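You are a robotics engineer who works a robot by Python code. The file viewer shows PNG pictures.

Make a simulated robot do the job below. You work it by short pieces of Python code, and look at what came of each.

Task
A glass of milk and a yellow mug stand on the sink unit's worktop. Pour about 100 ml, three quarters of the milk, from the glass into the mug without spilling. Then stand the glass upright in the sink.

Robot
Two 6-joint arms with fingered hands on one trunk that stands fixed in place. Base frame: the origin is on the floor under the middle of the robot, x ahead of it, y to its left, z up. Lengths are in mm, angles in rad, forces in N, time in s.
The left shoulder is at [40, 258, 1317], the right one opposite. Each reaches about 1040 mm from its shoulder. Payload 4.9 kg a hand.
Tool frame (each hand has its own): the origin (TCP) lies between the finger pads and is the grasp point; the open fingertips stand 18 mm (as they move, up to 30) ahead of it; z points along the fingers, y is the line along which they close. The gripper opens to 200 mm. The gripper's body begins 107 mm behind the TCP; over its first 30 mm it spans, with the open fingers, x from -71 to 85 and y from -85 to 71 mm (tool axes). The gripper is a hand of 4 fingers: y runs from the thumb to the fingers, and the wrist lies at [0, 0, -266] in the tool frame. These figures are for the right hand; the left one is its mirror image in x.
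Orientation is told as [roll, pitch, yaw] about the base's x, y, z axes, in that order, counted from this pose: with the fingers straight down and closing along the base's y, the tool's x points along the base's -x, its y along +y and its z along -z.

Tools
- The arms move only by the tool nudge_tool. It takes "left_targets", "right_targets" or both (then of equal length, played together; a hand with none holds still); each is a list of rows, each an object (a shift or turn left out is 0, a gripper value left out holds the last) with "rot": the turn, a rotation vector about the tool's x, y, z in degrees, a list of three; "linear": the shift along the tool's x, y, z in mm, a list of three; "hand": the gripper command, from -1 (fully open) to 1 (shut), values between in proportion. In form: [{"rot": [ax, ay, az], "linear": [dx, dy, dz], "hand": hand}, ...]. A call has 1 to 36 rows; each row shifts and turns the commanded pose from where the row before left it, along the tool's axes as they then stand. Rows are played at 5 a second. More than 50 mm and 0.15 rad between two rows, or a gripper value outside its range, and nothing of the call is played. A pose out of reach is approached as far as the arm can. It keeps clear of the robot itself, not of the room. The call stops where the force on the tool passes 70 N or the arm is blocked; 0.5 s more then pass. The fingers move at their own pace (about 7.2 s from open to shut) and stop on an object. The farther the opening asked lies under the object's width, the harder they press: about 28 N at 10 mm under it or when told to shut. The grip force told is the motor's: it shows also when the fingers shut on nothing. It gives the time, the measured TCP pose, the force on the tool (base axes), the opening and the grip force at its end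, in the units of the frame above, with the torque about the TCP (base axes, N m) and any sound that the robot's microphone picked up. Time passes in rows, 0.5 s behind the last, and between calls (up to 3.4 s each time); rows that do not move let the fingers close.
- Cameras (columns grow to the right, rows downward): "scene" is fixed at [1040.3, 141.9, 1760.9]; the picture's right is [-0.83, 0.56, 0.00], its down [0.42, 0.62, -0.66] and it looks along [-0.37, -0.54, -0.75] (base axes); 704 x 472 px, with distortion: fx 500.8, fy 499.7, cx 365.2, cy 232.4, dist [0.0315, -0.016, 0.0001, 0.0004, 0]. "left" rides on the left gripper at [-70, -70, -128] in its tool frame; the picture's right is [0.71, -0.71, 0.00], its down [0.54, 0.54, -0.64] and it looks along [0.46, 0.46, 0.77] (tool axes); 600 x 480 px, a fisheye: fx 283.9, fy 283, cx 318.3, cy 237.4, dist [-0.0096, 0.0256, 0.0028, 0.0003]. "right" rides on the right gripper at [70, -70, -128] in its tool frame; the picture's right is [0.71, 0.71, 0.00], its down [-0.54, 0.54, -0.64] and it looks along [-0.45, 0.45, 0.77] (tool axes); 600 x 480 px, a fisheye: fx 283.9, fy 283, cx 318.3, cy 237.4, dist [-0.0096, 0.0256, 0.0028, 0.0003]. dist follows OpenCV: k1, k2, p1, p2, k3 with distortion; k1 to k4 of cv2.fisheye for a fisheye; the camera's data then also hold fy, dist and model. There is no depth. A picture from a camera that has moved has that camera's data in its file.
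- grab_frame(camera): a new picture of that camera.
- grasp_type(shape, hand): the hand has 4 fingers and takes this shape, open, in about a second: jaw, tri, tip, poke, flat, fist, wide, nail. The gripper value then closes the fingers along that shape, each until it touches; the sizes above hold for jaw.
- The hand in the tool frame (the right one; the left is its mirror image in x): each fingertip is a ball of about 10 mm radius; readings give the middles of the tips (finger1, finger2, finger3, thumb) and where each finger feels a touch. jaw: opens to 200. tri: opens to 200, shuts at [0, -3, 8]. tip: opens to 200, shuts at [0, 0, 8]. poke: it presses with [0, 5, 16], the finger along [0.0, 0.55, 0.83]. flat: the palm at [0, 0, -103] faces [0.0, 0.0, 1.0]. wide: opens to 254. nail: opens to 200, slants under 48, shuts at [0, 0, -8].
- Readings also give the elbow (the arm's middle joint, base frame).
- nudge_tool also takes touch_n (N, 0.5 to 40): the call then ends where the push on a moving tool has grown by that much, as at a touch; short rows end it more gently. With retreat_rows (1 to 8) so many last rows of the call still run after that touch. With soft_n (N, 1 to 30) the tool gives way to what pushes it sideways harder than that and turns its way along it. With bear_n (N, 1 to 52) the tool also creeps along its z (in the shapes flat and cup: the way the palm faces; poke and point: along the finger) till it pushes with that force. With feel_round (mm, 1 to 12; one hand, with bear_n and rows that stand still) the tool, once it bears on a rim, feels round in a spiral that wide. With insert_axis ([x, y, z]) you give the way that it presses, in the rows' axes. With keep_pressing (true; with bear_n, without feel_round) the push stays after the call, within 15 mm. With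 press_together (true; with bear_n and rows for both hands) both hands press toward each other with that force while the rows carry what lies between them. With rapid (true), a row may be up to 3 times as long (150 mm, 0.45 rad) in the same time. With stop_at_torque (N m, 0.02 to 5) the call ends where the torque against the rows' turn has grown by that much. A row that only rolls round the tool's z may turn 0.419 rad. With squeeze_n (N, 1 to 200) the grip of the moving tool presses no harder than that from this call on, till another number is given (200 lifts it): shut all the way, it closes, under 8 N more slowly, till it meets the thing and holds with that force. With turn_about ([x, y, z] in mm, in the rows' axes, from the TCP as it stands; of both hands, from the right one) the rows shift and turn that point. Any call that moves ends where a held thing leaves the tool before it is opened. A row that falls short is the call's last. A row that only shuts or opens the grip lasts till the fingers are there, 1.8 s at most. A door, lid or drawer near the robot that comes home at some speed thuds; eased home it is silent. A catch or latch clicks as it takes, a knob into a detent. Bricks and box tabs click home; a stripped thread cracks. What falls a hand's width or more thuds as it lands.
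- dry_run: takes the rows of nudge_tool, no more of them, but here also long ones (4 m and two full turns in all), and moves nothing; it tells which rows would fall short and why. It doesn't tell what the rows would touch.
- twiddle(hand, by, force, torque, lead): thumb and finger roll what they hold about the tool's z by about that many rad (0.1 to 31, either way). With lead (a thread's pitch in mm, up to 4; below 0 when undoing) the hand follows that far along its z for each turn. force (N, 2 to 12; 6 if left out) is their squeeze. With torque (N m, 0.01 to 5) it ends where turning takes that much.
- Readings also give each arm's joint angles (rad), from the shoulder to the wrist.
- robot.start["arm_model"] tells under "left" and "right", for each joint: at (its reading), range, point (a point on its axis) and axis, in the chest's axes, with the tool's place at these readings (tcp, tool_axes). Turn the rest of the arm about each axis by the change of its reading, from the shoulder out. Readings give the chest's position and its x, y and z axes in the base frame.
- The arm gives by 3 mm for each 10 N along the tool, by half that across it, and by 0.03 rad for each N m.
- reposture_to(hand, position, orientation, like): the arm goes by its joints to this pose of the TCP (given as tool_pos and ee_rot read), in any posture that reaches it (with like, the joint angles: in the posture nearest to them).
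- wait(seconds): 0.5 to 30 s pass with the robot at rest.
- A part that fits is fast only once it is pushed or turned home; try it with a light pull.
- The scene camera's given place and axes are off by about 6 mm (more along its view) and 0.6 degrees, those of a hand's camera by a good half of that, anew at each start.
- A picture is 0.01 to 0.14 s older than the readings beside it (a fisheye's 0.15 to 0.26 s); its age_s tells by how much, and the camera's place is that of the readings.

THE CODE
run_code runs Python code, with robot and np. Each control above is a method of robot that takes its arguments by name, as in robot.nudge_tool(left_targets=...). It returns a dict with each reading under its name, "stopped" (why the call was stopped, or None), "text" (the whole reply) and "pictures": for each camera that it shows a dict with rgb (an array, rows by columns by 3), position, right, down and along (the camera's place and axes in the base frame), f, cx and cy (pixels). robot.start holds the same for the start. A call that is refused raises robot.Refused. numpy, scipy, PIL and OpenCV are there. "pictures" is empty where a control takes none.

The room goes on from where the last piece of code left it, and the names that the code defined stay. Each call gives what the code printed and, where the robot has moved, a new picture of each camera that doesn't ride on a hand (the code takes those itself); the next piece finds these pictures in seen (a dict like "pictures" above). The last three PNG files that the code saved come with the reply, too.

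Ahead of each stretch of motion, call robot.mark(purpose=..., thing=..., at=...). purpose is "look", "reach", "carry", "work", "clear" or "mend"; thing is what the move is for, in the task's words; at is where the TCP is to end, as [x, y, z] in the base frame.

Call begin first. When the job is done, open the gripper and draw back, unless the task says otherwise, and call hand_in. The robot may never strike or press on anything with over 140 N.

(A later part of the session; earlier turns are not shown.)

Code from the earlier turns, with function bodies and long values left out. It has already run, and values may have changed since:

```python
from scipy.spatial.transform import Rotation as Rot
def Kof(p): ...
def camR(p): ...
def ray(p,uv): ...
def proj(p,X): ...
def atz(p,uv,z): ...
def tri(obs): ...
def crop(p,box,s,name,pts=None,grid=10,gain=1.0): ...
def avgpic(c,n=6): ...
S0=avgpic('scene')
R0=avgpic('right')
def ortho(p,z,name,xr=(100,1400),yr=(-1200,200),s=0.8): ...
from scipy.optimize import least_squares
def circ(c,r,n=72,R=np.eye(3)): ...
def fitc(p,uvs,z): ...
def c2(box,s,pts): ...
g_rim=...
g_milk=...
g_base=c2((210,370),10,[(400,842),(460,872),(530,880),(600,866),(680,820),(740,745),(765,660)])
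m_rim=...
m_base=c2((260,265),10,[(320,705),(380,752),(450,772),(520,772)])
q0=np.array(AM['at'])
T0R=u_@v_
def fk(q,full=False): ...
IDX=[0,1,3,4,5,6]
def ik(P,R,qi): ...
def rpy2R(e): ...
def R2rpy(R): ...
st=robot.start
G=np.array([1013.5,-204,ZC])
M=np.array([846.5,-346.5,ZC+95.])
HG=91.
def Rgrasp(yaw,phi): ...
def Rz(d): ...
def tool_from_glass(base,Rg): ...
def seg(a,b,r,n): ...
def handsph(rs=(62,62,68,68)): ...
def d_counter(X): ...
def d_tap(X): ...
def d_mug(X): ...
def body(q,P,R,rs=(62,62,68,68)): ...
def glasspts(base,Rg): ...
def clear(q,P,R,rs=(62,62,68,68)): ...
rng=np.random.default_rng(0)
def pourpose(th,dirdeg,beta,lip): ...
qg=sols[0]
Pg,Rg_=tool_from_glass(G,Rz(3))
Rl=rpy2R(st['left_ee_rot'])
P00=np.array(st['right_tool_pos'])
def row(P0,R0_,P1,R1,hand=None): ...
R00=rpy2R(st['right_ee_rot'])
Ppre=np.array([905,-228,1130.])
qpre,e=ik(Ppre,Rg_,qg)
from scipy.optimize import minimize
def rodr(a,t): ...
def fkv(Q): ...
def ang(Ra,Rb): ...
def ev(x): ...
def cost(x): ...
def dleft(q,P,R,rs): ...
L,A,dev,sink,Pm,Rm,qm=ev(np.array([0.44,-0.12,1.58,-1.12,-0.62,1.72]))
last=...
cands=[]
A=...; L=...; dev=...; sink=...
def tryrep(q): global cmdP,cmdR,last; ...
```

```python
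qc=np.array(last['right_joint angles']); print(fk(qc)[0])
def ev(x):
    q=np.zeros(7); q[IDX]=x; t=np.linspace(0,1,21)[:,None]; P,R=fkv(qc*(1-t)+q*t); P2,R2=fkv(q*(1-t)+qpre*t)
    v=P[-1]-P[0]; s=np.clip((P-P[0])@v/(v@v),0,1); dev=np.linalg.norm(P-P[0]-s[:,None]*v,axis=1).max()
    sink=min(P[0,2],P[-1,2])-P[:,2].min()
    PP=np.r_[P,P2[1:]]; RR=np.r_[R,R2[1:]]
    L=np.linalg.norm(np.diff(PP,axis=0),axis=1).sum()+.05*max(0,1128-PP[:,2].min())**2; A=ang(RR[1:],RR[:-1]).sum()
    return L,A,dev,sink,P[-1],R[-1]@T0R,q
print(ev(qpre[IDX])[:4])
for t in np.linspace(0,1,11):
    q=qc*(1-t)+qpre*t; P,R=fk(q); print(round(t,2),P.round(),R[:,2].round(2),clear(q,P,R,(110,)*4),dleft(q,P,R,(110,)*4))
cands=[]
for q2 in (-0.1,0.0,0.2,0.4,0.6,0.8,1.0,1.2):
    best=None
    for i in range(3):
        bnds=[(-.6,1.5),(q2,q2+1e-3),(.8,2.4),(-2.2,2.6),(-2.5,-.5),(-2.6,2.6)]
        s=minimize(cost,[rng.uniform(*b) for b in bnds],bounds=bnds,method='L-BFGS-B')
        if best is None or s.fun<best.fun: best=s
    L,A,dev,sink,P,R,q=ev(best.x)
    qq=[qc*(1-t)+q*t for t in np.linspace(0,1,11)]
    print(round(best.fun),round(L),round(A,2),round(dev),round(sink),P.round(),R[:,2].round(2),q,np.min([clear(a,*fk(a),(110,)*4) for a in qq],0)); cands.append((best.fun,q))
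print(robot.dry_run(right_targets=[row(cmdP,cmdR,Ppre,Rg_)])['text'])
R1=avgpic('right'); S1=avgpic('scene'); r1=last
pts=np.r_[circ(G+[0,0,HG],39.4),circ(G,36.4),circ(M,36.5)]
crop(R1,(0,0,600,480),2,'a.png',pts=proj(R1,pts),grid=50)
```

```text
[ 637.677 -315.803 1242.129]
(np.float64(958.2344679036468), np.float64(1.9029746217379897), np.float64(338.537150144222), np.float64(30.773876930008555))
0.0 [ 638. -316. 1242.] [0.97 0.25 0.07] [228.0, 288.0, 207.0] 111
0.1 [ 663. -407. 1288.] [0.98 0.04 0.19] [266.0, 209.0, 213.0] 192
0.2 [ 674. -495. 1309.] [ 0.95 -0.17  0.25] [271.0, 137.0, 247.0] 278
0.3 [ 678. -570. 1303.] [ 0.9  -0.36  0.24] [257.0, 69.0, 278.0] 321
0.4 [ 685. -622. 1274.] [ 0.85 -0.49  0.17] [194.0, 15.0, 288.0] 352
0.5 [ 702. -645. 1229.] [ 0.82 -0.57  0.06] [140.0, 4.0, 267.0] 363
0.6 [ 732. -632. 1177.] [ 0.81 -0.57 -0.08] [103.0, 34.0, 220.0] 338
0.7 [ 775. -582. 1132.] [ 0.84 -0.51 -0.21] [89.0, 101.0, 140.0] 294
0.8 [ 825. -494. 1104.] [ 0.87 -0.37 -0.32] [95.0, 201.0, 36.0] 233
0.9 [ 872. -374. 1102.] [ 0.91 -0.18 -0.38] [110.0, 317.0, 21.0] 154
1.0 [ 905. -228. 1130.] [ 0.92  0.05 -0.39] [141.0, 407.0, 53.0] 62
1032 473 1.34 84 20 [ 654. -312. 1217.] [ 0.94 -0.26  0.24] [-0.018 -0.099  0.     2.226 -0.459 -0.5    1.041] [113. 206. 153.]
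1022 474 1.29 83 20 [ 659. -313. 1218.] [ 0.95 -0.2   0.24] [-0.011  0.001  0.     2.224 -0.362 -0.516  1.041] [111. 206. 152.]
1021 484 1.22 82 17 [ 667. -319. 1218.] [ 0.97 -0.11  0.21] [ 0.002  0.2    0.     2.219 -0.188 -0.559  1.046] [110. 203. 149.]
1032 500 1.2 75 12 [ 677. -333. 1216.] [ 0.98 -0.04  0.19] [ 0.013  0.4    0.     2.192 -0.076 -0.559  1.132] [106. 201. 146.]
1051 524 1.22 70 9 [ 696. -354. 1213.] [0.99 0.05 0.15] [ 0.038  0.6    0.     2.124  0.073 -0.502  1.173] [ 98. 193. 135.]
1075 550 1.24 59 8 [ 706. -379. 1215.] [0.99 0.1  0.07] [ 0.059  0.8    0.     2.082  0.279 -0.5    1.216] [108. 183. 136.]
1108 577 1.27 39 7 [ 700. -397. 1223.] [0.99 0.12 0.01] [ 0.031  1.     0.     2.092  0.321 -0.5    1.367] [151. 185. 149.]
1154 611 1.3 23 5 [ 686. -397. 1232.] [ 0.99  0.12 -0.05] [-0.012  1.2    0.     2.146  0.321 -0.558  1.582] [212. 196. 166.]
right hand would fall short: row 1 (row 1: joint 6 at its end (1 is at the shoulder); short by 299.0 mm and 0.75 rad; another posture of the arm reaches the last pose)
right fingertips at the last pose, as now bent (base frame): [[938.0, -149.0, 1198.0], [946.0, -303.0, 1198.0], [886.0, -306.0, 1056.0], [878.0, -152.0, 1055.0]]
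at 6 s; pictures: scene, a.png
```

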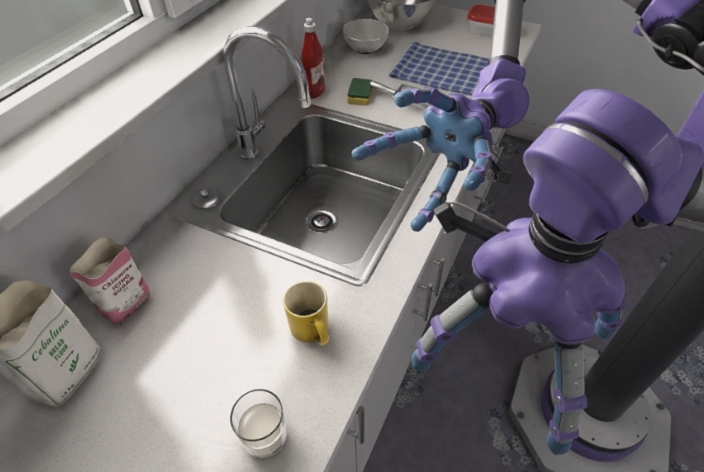

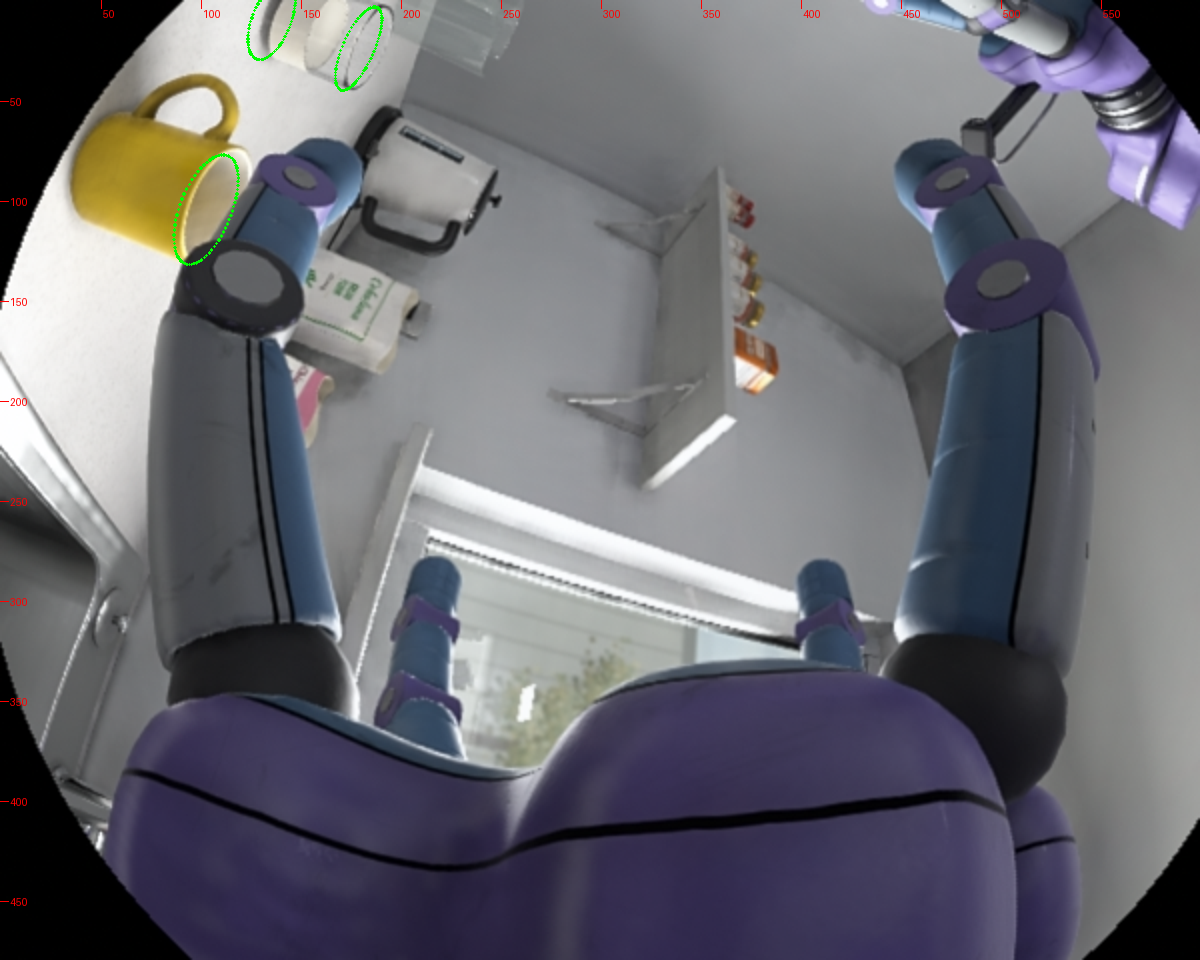

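```python
robot.mark(purpose='reach',thing='glass of milk',at=Pg.tolist())
lst=[np.array([0.10,0.3,0,2.08,-0.08,-0.58,1.1]),cands[3][1],np.array([0.0,0.5,0,2.2,0.02,-0.52,1.3]),cands[2][1]]
for q in lst:
    qq=[qc*(1-t)+q*t for t in np.linspace(0,1,11)]
    print(ev(q[IDX])[:5],np.min([clear(a,*fk(a),(110,)*4) for a in qq],0))
    if tryrep(q): break
```

```text
(np.float64(520.148077024418), np.float64(1.2201089556020217), np.float64(103.66942495056564), np.float64(6.520114796612688), array([ 714.682, -345.928, 1198.393])) [ 98. 170. 114.]
refused [ 0.1   0.3   0.    2.08 -0.08 -0.58  1.1 ] it found no way there; nothing moved
(np.float64(499.9173425309077), np.float64(1.1971257799363664), np.float64(75.09658446055626), np.float64(12.178800182261966), array([ 677.375, -333.343, 1216.318])) [106. 201. 146.]
refused [ 0.013  0.4    0.     2.192 -0.076 -0.559  1.132] it found no way there; nothing moved
(np.float64(508.9703601575769), np.float64(1.243455733361075), np.float64(73.60366742167741), np.float64(16.57935873537349), array([ 673.987, -326.078, 1219.846])) [105. 211. 157.]
refused [ 0.    0.5   0.    2.2   0.02 -0.52  1.3 ] it found no way there; nothing moved
(np.float64(483.8865672926879), np.float64(1.2150287524722416), np.float64(82.0647265862068), np.float64(17.230691373913487), array([ 667.291, -319.494, 1218.325])) [110. 203. 149.]
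refused [ 0.002  0.2    0.     2.219 -0.188 -0.559  1.046] it found no way there; nothing moved
at 6 s; pictures: scene
```

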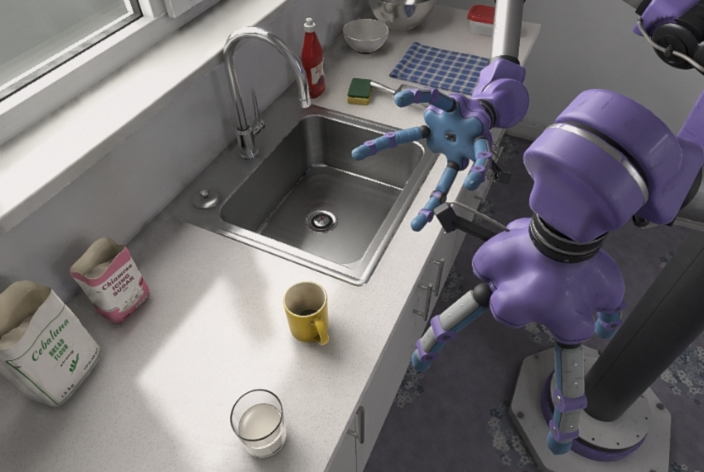

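```python
from scipy.interpolate import PchipInterpolator, CubicSpline
def rows_from(poses,hands=None,P0=None,R0_=None):
    P0=cmdP if P0 is None else P0; R0_=cmdR if R0_ is None else R0_
    out=[]
    for i,(P,R) in enumerate(poses):
        out.append(row(P0,R0_,P,R,None if hands is None else (hands if np.isscalar(hands) else hands[i]))); P0,R0_=P,R
    return out
def mx(rows): return round(max(np.linalg.norm(r['linear']) for r in rows),1),round(np.radians(max(np.linalg.norm(r['rot']) for r in rows)),3)
t=np.linspace(0,1,21)[:,None]; P,R=fkv(q0*(1-t)+qc*t); v=P[-1]-P[0]; s=np.clip((P-P[0])@v/(v@v),0,1); print('dev of accepted',np.linalg.norm(P-P[0]-s[:,None]*v,axis=1).max(),P[:,2].min())
for q7x,q7y in ((2.97,2.9),(2.9,2.6),(2.4,2.1)):
    W=np.array([qc,[-0.25,1.57,0,2.29,-0.35,-0.7,q7x],[-0.18,1.35,0,2.28,-0.2,-0.62,q7y],[0.03,0.6,0,2.17,0.05,-0.62,1.7],[0.35,0.12,0,1.85,0.2,-0.85,1.15],qpre])
    f=PchipInterpolator([0,.2,.3,.55,.78,1],W); Q=f(np.linspace(0,1,31)[1:]); poses=[fk(q) for q in Q]
    rows=rows_from(poses); print(mx(rows),np.min([clear(q,*p,(110,)*4) for q,p in zip(Q,poses)],0))
    print(robot.dry_run(right_targets=rows)['text'].split('\n')[0])
print(np.array([p[0] for p in poses]).round())
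```

```text
dev of accepted 77.42636596841281 1208.1541357516785
(np.float64(24.2), np.float64(0.106)) [100. 256.  53.]
every row is in reach
(np.float64(24.2), np.float64(0.083)) [100. 263.  53.]
every row is in reach
(np.float64(24.2), np.float64(0.09)) [100. 246.  53.]
every row is in reach
[[ 639. -322. 1243.]
 [ 640. -328. 1243.]
 [ 641. -334. 1243.]
 [ 642. -340. 1242.]
 [ 643. -344. 1242.]
 [ 643. -348. 1241.]
 [ 644. -349. 1238.]
 [ 645. -350. 1235.]
 [ 646. -353. 1234.]
 [ 649. -358. 1234.]
 [ 652. -363. 1232.]
 [ 656. -367. 1228.]
 [ 661. -369. 1224.]
 [ 667. -369. 1219.]
 [ 674. -366. 1216.]
 [ 683. -362. 1214.]
 [ 692. -358. 1214.]
 [ 705. -355. 1210.]
 [ 721. -352. 1203.]
 [ 739. -347. 1193.]
 [ 758. -339. 1182.]
 [ 777. -328. 1172.]
 [ 795. -316. 1164.]
 [ 813. -305. 1158.]
 [ 830. -291. 1153.]
 [ 847. -276. 1148.]
 [ 863. -261. 1143.]
 [ 878. -246. 1139.]
 [ 892. -235. 1134.]
 [ 905. -228. 1130.]]
at 6 s; pictures: scene
```

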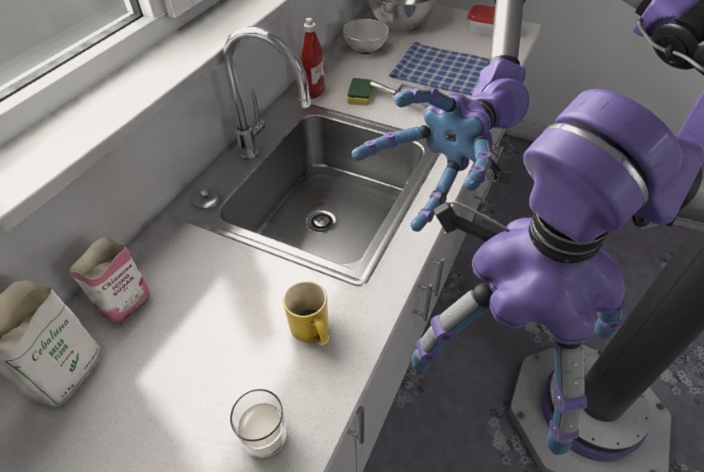

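```python
def go(poses,hands=None,quiet=False,**kw):
    global last,cmdP,cmdR
    rows=rows_from(poses,hands)
    r=robot.nudge_tool(right_targets=rows,**kw); last=r
    if r['stopped']: cmdP,cmdR=np.array(r['right_tool_pos']),rpy2R(r['right_ee_rot'])
    else: cmdP,cmdR=poses[-1]
    if not quiet: print('\n'.join(l for l in r['text'].split('\n') if not l.startswith(('left','chest'))))
    print('stopped',r['stopped'],'err',np.array(r['right_tool_pos'])-poses[-1][0],np.degrees(Rot.from_matrix(rpy2R(r['right_ee_rot'])@poses[-1][1].T).as_rotvec()))
    return r
P2=np.array([935,-208,1072.]); q2_,e=ik(P2,Rg_,qpre)
qv,_=ik(np.array([885,-238,1130.]),Rgrasp(3,19),qpre)
W=np.array([qc,[-0.25,1.57,0,2.29,-0.35,-0.7,2.93],[-0.18,1.35,0,2.28,-0.2,-0.62,2.78],[0.03,0.6,0,2.17,0.05,-0.62,1.7],[0.35,0.12,0,1.85,0.2,-0.85,1.15],qv,q2_])
f=PchipInterpolator([0,.17,.26,.5,.7,.87,1],W); Q=f(np.linspace(0,1,35)[1:]); poses=[fk(q) for q in Q]
rows=rows_from(poses); print(mx(rows),np.min([clear(q,*p,(95,)*4) for q,p in zip(Q,poses)],0),min(dleft(q,*p,(95,)*4) for q,p in zip(Q,poses)))
tx=robot.dry_run(right_targets=rows)['text']; print(tx)
if tx.startswith('every row'):
    robot.mark(purpose='reach',thing='glass of milk',at=Pg.tolist())
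    go(poses,-0.65)
    R2=avgpic('right'); S2=avgpic('scene'); r2=last
    crop(R2,(0,0,600,480),2,'a.png',pts=proj(R2,pts),grid=50)
```

```text
(np.float64(24.7), np.float64(0.093)) [ 93. 269.  36.] 51
every row is in reach
right fingertips at the last pose, as now bent (base frame): [[968.0, -129.0, 1140.0], [976.0, -283.0, 1140.0], [916.0, -286.0, 998.0], [908.0, -132.0, 997.0]]
time: 13.1
right_tool_pos: [934.0, -207.6, 1073.3]
right_ee_rot: [1.032, 0.71, -1.891]
right_wrist_force: [0.0, -0.3, 0.3]
right_ft_torque: [-0.05, -0.01, -0.03]
right_gripper_width: 162.5
right_finger_force: 0.0
right_shape: jaw
right_fingertips: [[92.1, 0.0, 7.9], [0.3, 91.5, 7.5], [-91.7, -0.4, 7.8], [0.3, -92.3, 7.6]]
right_joint angles: [0.716, -0.072, 0.0, 1.239, 0.218, -0.916, 0.993]
right_elbow: [308.2, -233.3, 1056.7]
right joints allow a turn about the tool's z of: [1.92, -4.014]
stopped None err [-1.   0.4  1.3] [ 0.042 -0.098 -0.073]
at 13 s; pictures: scene, a.png
```

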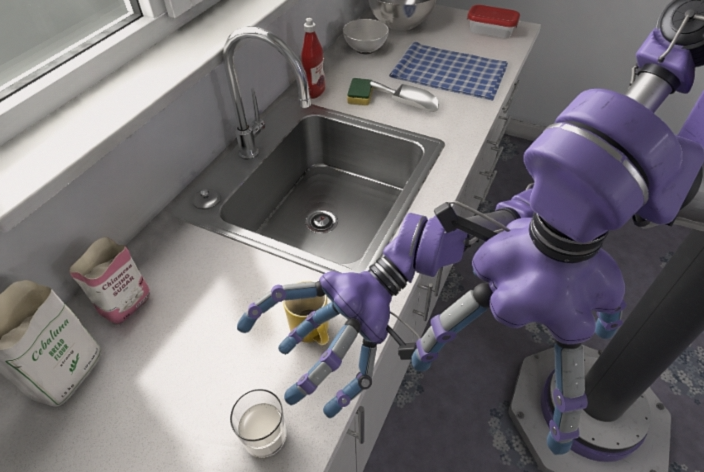

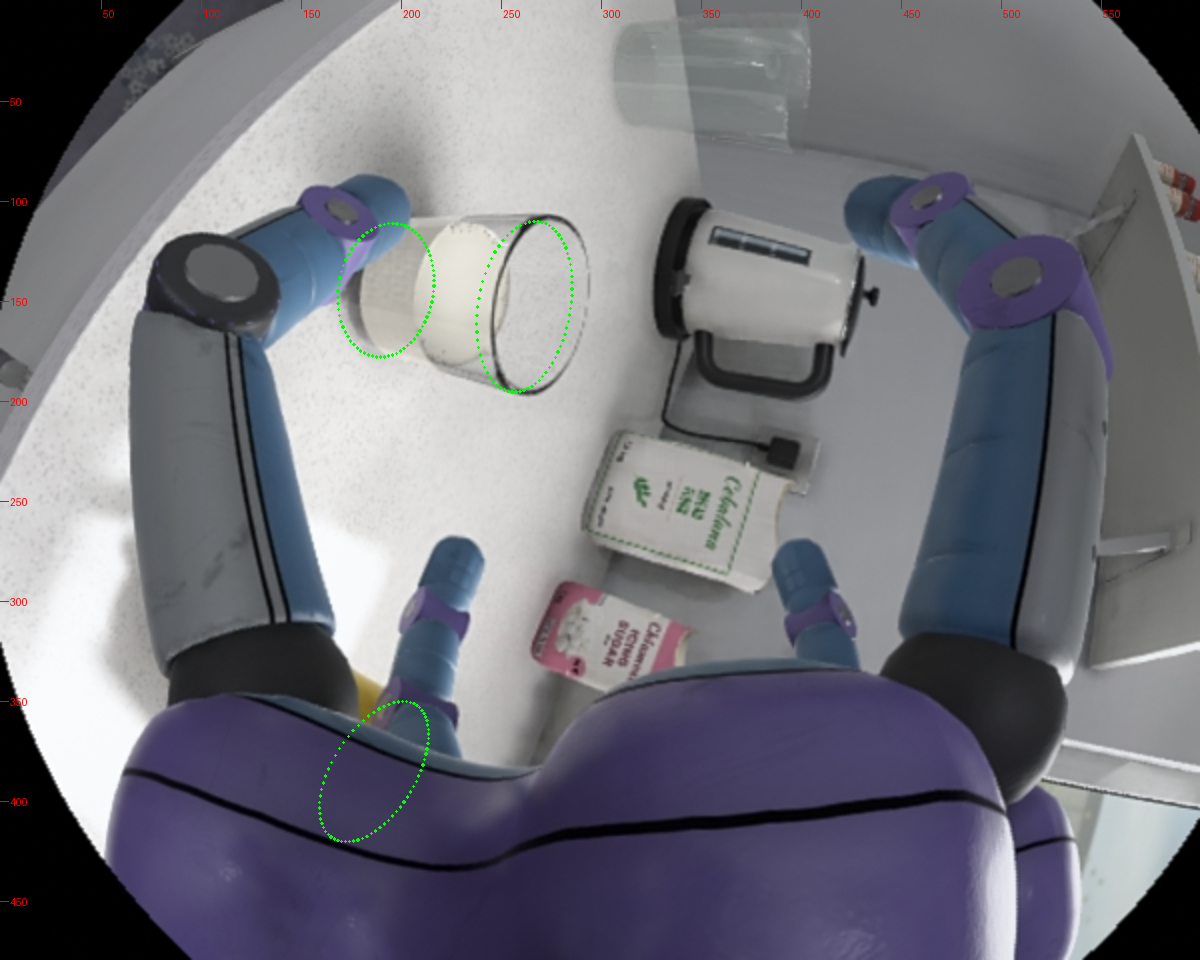

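```python
crop(R2,(160,85,310,215),8,'a.png'); crop(R1,(20,0,210,140),6,'b.png')
def tips(r): return np.array(r['right_tool_pos'])+np.array(r['right_fingertips'])@rpy2R(r['right_ee_rot']).T
crop(S2,(220,190,480,430),5,'c.png',pts=proj(S2,tips(r2)),grid=20)
```

```text
at 13 s; pictures: a.png, b.png, c.png
```

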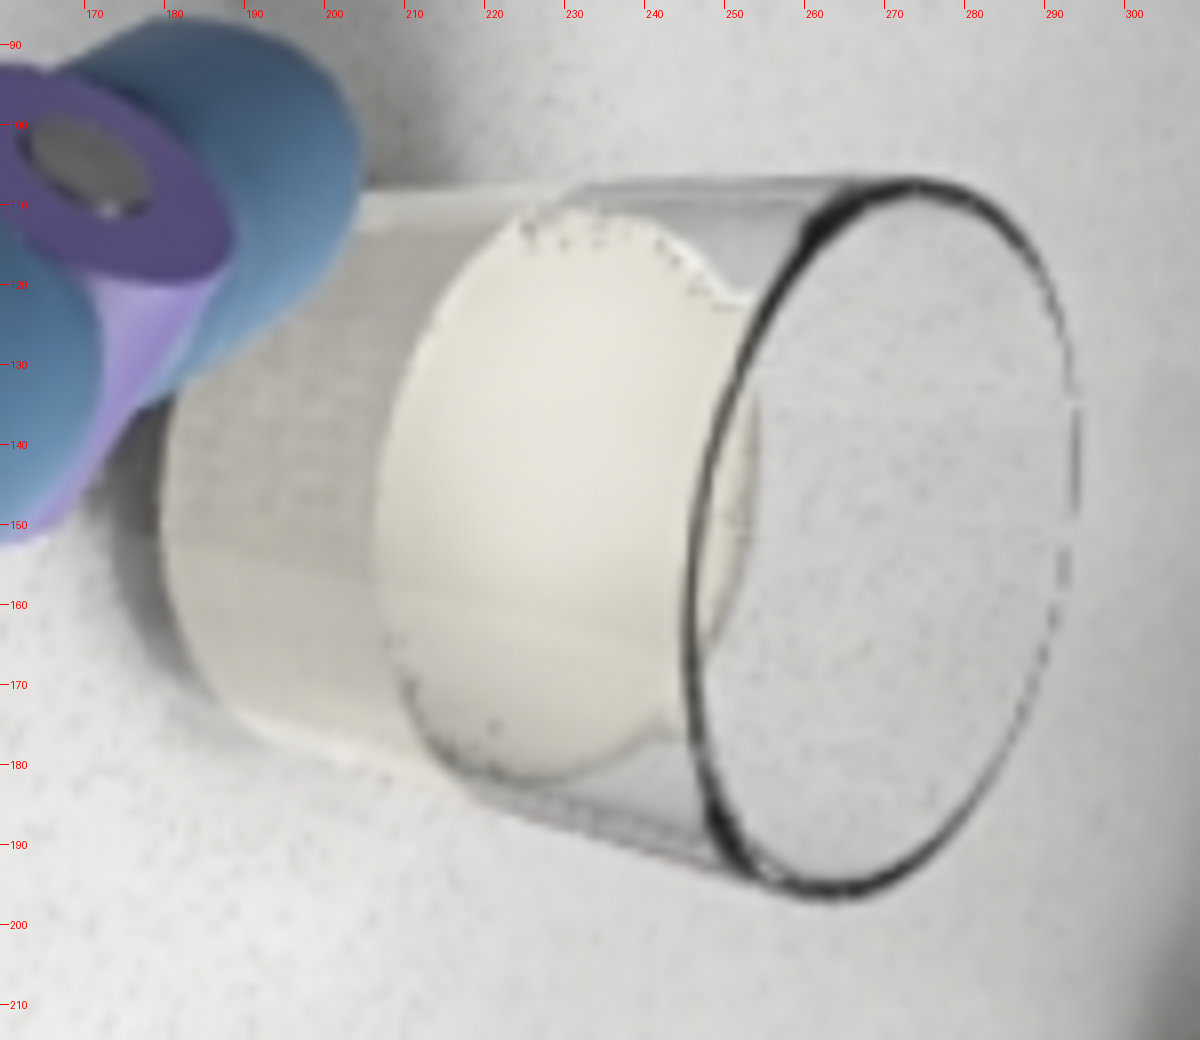

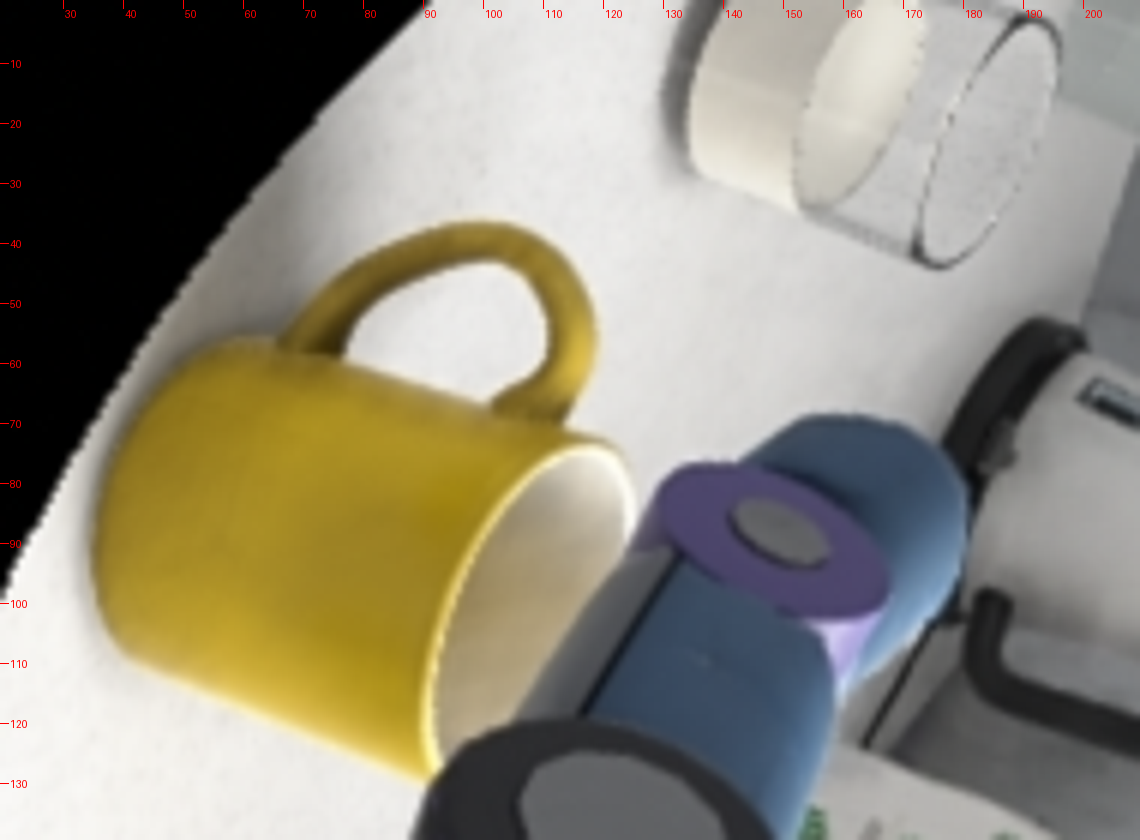

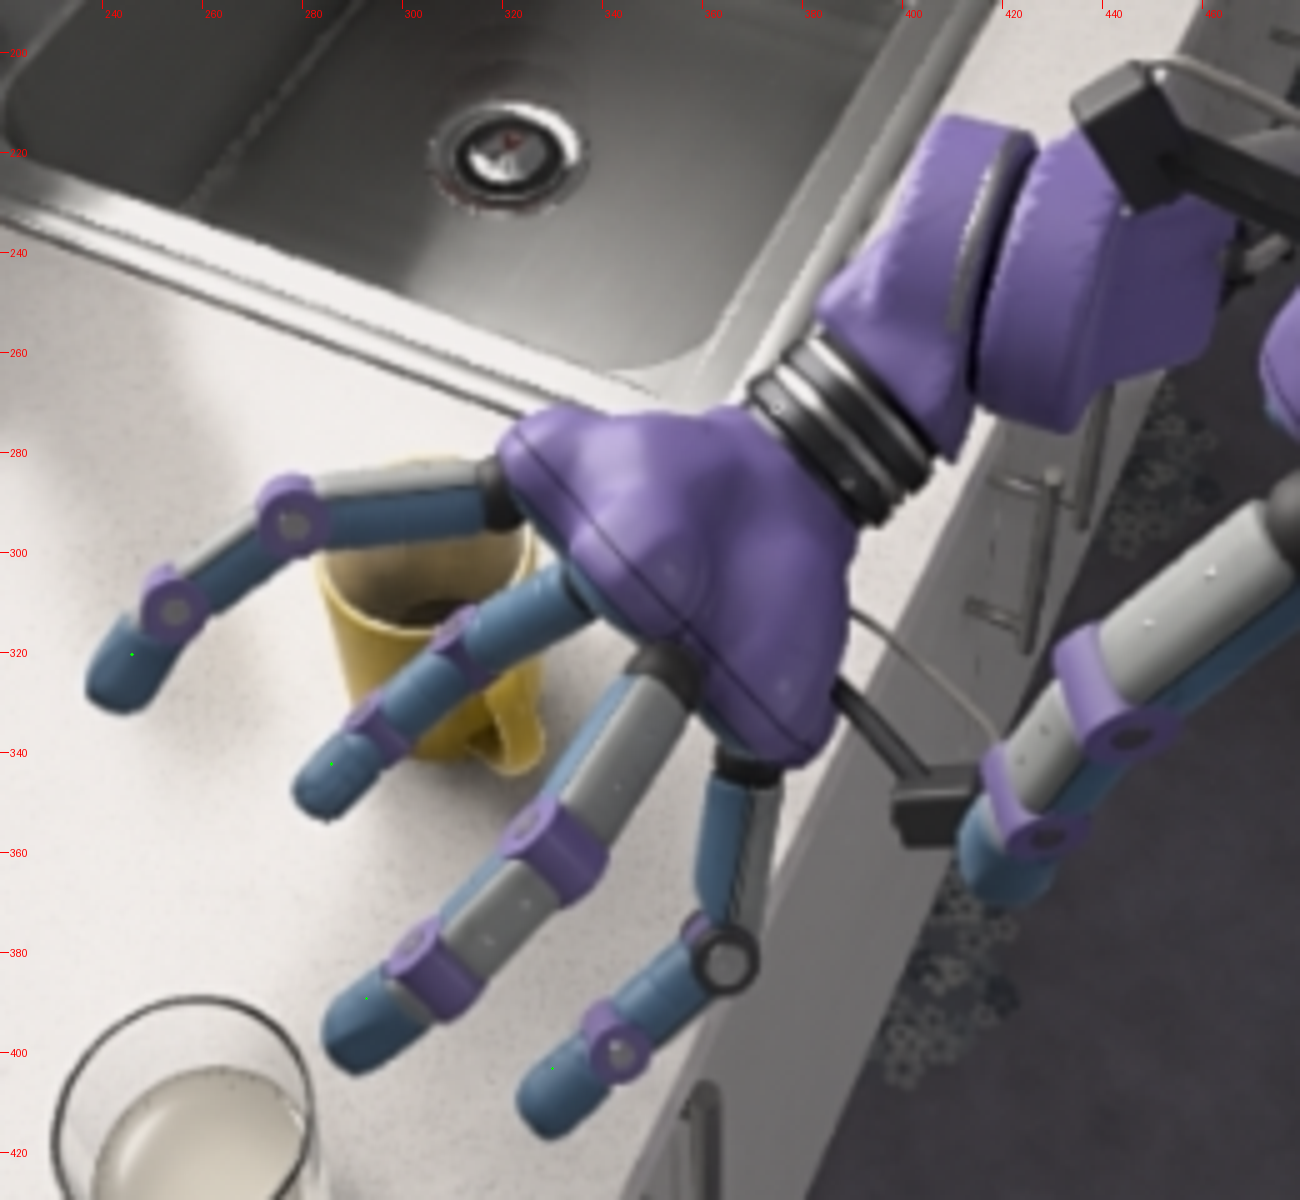

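```python
def adj(p,x):
    R=camR(p); R2_=R@Rot.from_rotvec(np.radians(x[3:])).as_matrix(); q=dict(p); q['position']=np.array(p['position'])+R@x[:3]; q['right'],q['down'],q['along']=R2_.T; return q
def cres(p,uvs,c,r,R=np.eye(3)):
    C=proj(p,circ(c,r,120,R)); A=C; B=np.roll(C,-1,0); uv=np.array(uvs)[:,None]
    D=B-A; t=np.clip(((uv-A)*D).sum(2)/(D*D).sum(1),0,1); E=uv-A-t[...,None]*D; d=np.linalg.norm(E,axis=2); i=d.argmin(1); k=np.arange(len(i))
    return d[k,i]*np.sign(D[i,0]*E[k,i,1]-D[i,1]*E[k,i,0])
g_rim2=c2((160,85),8,[(915,186),(990,208),(1045,280),(1076,440),(1064,570),(1020,715),(950,830),(880,884),(830,892),(718,810),(692,680),(694,540),(722,410),(770,300),(830,218)])
g_milk2=c2((160,85),8,[(375,520),(390,400),(435,305),(385,630),(420,735),(530,783),(620,752),(760,450),(745,560),(580,208),(670,230)])
g_bot2=c2((160,85),8,[(172,400),(160,500),(170,590),(200,665),(240,715)])
g_base2=c2((160,85),8,[(104,520),(122,600),(165,675)])
g_rim1=c2((20,0),6,[(1030,17),(1058,50),(1048,120),(1010,200),(970,255),(940,267),(917,245),(925,180),(950,118),(990,50)])
m_rim1=c2((20,0),6,[(595,447),(540,468),(490,525),(452,610),(435,700)])
m_base1=c2((20,0),6,[(93,550),(105,480),(145,405),(200,355),(103,620)])
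m_rim0=c2((245,250),10,[(320,415),(420,432),(478,485),(440,572),(350,592),(250,560),(195,490),(240,432)])
fs=lambda x,y:c2((220,190),5,[(x,y)])[0]; fr=lambda x,y:c2((0,0),2,[(x,y)])[0]
FO=[('S',1,0,1,fs(293,523)),('S',1,1,1,fs(174,610)),('S',1,2,0,fs(121,678)),('S',3,0,1,fs(727,962)),('S',3,1,1,fs(621,1053)),('S',3,2,0,fs(552,1103)),
('S',0,0,1,fs(526,820)),('S',0,1,1,fs(412,945)),('S',0,2,0,fs(360,1035)),('S',2,2,0,fs(325,788)),
('R',3,0,1,fr(221,271)),('R',3,1,1,fr(341,210)),('R',0,0,-1,fr(1016,276)),('R',0,1,-1,fr(927,198)),('R',1,1,1,fr(842,610)),('R',1,2,0,fr(800,566)),('R',2,1,-1,fr(411,607)),('R',2,2,0,fr(456,564))]
DIRS=np.array([[1,0,0],[0,1,0],[-1,0,0],[0,-1,0.]]); SIDE=np.array([[0,1,0],[1,0,0],[0,1,0],[1,0,0.]])
Pt2,Rt2=np.array(r2['right_tool_pos']),rpy2R(r2['right_ee_rot'])
def resid(x):
    xs,xr=x[:6],x[6:12]; gx,gy,zr,rr,zb,rb,zm,rm,zi,mx_,my,mz,mr,mrb=x[12:26]; F=x[26:35].reshape(3,3); dr=x[35:38]; sc=x[38:41]
    s=adj(S0,xs); a0,a1,a2=[adj(p,xr) for p in (R0,R1,R2)]
    o=[cres(s,g_rim,[gx,gy,zr],rr),cres(a2,g_rim2,[gx,gy,zr],rr),cres(a1,g_rim1,[gx,gy,zr],rr),
       .5*cres(s,g_milk,[gx,gy,zm],rm),.5*cres(a2,g_milk2,[gx,gy,zm],rm),.5*cres(a2,g_bot2,[gx,gy,zi],rm-1.3),.5*cres(s,g_base,[gx,gy,zb],rb),.3*cres(a2,g_base2,[gx,gy,zb],rb),
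       cres(s,m_rim,[mx_,my,mz],mr),cres(a1,m_rim1,[mx_,my,mz],mr),cres(a0,m_rim0,[mx_,my,mz],mr),.5*cres(a1,m_base1,[mx_,my,zb+2],mrb),.5*cres(s,m_base,[mx_,my,zb+2],mrb)]
    for c,f,j,sd,uv in FO:
        X=Pt2+Rt2@(DIRS[f]*F[j,0]+[0,0,F[j,1]]+SIDE[f]*sd*F[j,2]); o.append((proj(s if c=='S' else a2,X)[0]-uv)*(.4 if c=='S' else .15))
    o+=[.5*(proj(s,dr)[0]-(321,220.5)),.5*(proj(a0,dr)[0]-(185,127)),.5*(proj(s,sc)[0]-(361,285.5)),.5*(proj(a0,sc)[0]-(290,233)),[(sc[2]-zb)*.3,F[2,2]]]
    return np.r_[np.concatenate(o)/.4,xs/[4,4,6,.4,.4,.4],xr/[2,2,3,.25,.25,.25]]
x0=np.r_[np.zeros(12),1013,-203,992,39,901,36,949,36,912,846,-345,996,36,38,[100,-50,10,98,-10,9,90,14,0],608,-724,715,709,-366,900]
sol=least_squares(resid,x0,loss='soft_l1'); x=sol.x; print(np.sqrt(np.mean(sol.fun**2)))
sd=np.sqrt(np.diag(np.linalg.inv(sol.jac.T@sol.jac)))
print(x[:6],x[6:12]); print(x[12:26]); print(sd[12:26]); print(x[26:35].reshape(3,3)); print(x[35:]); XS,XR=x[:6],x[6:12]
print(sol.fun[-58:-12])
```

```text
0.7993304205154564
[ 2.447 -1.722 -3.572  0.481  0.069  0.592] [ 2.363  3.974  0.204 -0.146  0.296 -0.311]
[1008.092 -204.129 1002.295   39.412  912.307   35.597  957.287   35.83   920.85   841.111 -345.182 1005.219   36.454   38.327]
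[1.842 0.688 1.509 0.255 2.396 0.875 1.917 0.373 2.355 1.587 0.829 1.365 0.29  1.203]
[[ 95.639 -60.45   11.379]
 [ 97.976 -17.81    9.283]
 [ 94.842   8.168   0.   ]]
[ 603.802 -714.607  740.444  703.793 -366.837  911.608]
[ 0.023  0.079  0.525  1.746 -0.741  0.369  0.03  -0.313  1.518  1.776  0.526 -0.169  0.311  0.129  0.323 -0.163  0.637 -0.357  0.142  0.414  1.193  0.097
 -1.743 -1.627  0.84  -0.391 -0.888  0.986 -0.493  0.096  0.056 -0.231  0.738 -0.137 -0.109 -0.464  0.083  0.065 -0.096  0.029 -0.282 -0.9    0.739  0.437
 -0.524  0.   ]
at 13 s; pictures: none, as the robot has not moved
```

```python
s0=adj(S0,XS); s1=adj(S1,XS)
def balls(p,Xs,r=10):
    o=[]
    for X in Xs:
        d=X-p['position']; d/=np.linalg.norm(d); e1=np.cross(d,[0,0,1]); e1/=np.linalg.norm(e1); e2=np.cross(d,e1)
        o+=list(proj(p,circ(X,r,24,np.c_[e1,e2,d])))
    return o
tl=np.array(st['left_tool_pos'])+np.array(st['left_fingertips'])@Rl.T
crop(s0,(400,0,704,472),3,'a.png',pts=balls(s0,np.r_[tips(st),tl]),grid=20)
crop(s1,(330,70,530,250),5,'b.png',pts=balls(s1,tips(r1)),grid=20)
a2=adj(R2,XR)
crop(a2,(120,60,480,330),4,'c.png',pts=balls(a2,tips(r2))+list(proj(a2,np.r_[circ(x[[12,13,14]],x[15]),circ(x[[12,13,16]],x[17])])),grid=20)
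```

```text
at 13 s; pictures: a.png, b.png, c.png
```

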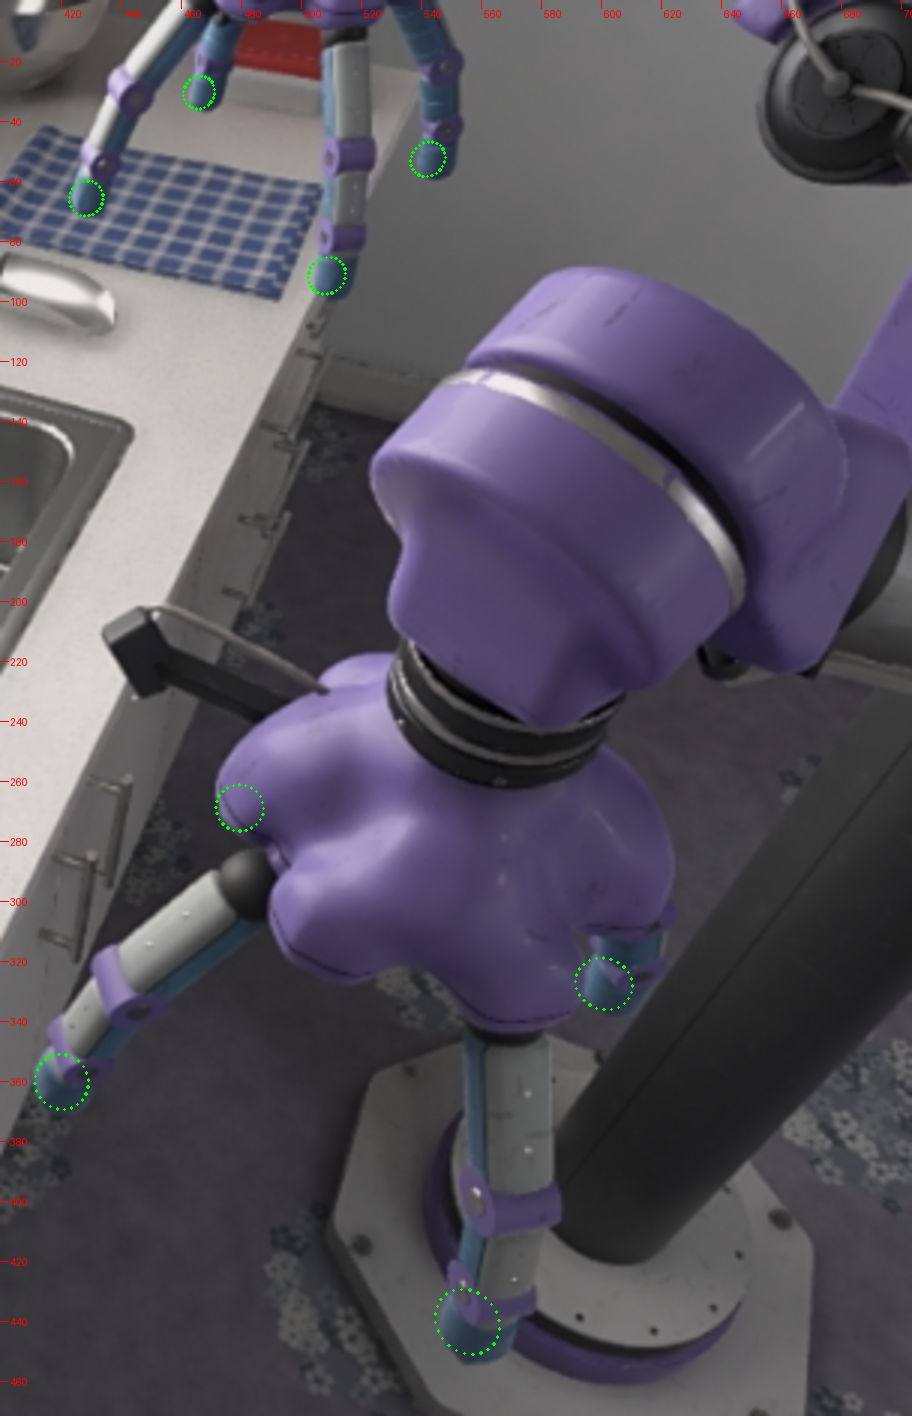

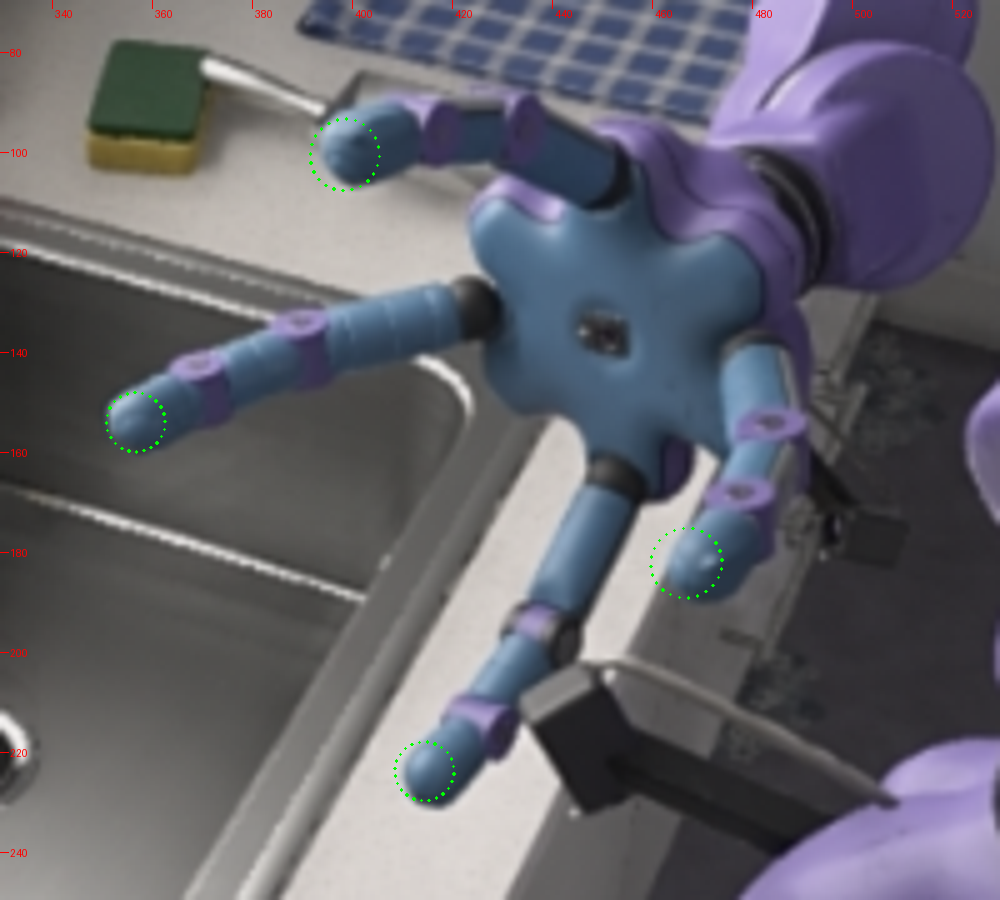

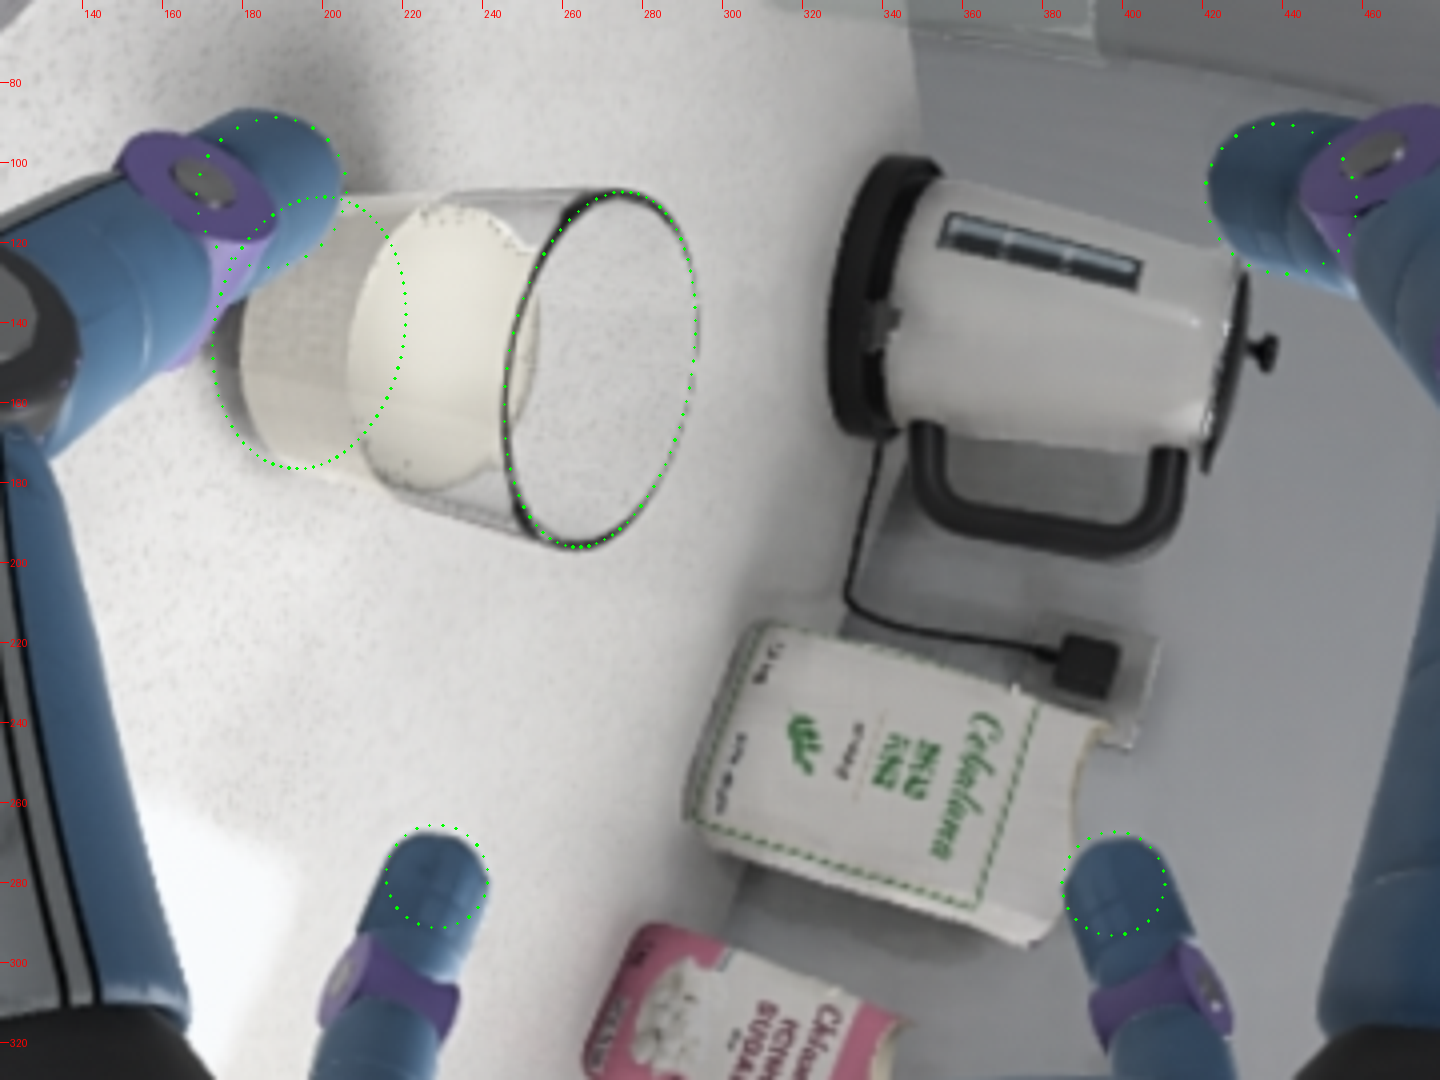

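```python
ex=[]
for Xs,obs in ((tips(st),c2((400,0),3,[(88,197),(206,93),(334,280),(436,161)])),(tl,c2((400,0),3,[(62,1086),(475,1331),(610,989)])),(tips(r1),c2((330,70),5,[(354,151),(139,422),(701,565),(431,775)]))):
    pp=proj(s0,Xs)
    for uv in obs: ex.append((Xs[np.linalg.norm(pp-uv,axis=1).argmin()],uv))
exr=list(zip(tips(r2),c2((120,60),4,[(1281,194),(1115,885),(437,879),(271,188)])))
def resid2(x):
    s=adj(S0,x[:6]); a=adj(R2,x[6:12])
    return np.r_[resid(x),np.concatenate([(proj(s,X)[0]-uv)/1.0 for X,uv in ex]),np.concatenate([(proj(a,X)[0]-uv)/1.0 for X,uv in exr])]
sol=least_squares(resid2,x,loss='soft_l1'); x=sol.x; print(np.sqrt(np.mean(sol.fun**2)),sol.fun[-30:])
print(x[:6],x[6:12]); print(x[12:26]); print(x[26:35].reshape(3,3)); print(x[35:]); XS,XR=x[:6].copy(),x[6:12].copy(); xfit=x.copy()
ZC=x[16]; G=np.array([x[12],x[13],ZC]); HG=x[14]-ZC+0.8; M=x[21:24].copy()
PIN=np.array([-34.2,-34.2,6.5]); PHI=23; HP=47
Pg,Rg_=tool_from_glass(G,Rz(3)); qg,e=ik(Pg,Rg_,qg); print(Pg,qg,e)
def bez(ps,t):
    ps=[np.array(p,float) for p in ps]
    while len(ps)>1: ps=[a*(1-t)+b*t for a,b in zip(ps[:-1],ps[1:])]
    return ps[0]
def ease(n): t=np.linspace(0,1,n+1)[1:]; return t*t*(3-2*t)
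poses=[(bez([cmdP,Pg+Rz(3)@[-45,0,28],Pg],t),Rg_) for t in ease(11)]
tx=robot.dry_run(right_targets=rows_from(poses))['text']; print(tx)
if tx.startswith('every row') and np.linalg.norm(G-[1008,-204,912])<5:
    robot.mark(purpose='reach',thing='glass of milk',at=Pg.tolist())
    go(poses,[-.65]*6+[-.6,-.55,-.5,-.45,-.42])
    R3=adj(avgpic('right'),XR); S3=adj(avgpic('scene'),XS); r3=last
    pts=np.r_[circ(G+[0,0,HG-.8],39.4),circ(G,36),circ(G+[0,0,HP],38.3)]
    crop(R3,(0,0,600,480),2,'a.png',pts=list(proj(R3,pts))+balls(R3,tips(r3)),grid=50); crop(S3,(170,300,370,472),6,'b.png',pts=list(proj(S3,pts))+balls(S3,tips(r3)),grid=20)
```

```text
0.7907204499077096 [ 1.261  0.275 -0.193 -0.243 -0.197 -1.227 -0.319 -0.296  0.725 -0.098 -0.849 -0.403  0.201  0.236 -0.116  0.384  0.497 -0.19  -1.248 -0.031 -0.282 -0.381
  0.276  0.324 -0.012 -0.688  0.022 -0.895 -0.004  0.39 ]
[ 1.359 -1.55   0.416  0.512  0.057  0.303] [ 2.314  4.354  0.636 -0.123  0.275 -0.271]
[1006.912 -204.004 1002.979   39.171  912.66    35.12   958.241   35.604  922.065  841.103 -345.509 1005.289   36.309   38.278]
[[ 95.031 -60.897  11.462]
 [ 97.433 -18.354   9.383]
 [ 94.244   7.406   0.   ]]
[ 604.446 -715.382  739.47   704.018 -367.455  911.953]
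[1019.809 -203.328 1006.721] [ 1.06  -0.057  0.     0.46   0.078 -0.407  0.885] 1.0377012711223167e-06
every row is in reach
right fingertips at the last pose, as now bent (base frame): [[1049.0, -137.0, 1063.0], [1056.0, -267.0, 1063.0], [1005.0, -269.0, 943.0], [998.0, -139.0, 943.0]]
time: 15.8
right_tool_pos: [1019.4, -203.1, 1006.8]
right_ee_rot: [1.032, 0.707, -1.892]
right_wrist_force: [0.3, 0.2, -0.6]
right_ft_torque: [0.06, -0.02, -0.04]
right_gripper_width: 140.8
right_finger_force: 0.2
right_shape: jaw
right_fingertips: [[80.0, 0.1, 7.6], [-0.4, 80.8, 7.8], [-80.6, -0.4, 8.0], [0.7, -80.1, 9.6]]
right_joint angles: [1.049, -0.056, 0.0, 0.48, 0.082, -0.415, 0.885]
right_elbow: [380.4, -236.0, 1158.2]
right joints allow a turn about the tool's z of: [2.094, -3.84]
stopped None err [-0.409  0.228  0.079] [-0.121 -0.044 -0.13 ]
at 16 s; pictures: scene, a.png, b.png
```

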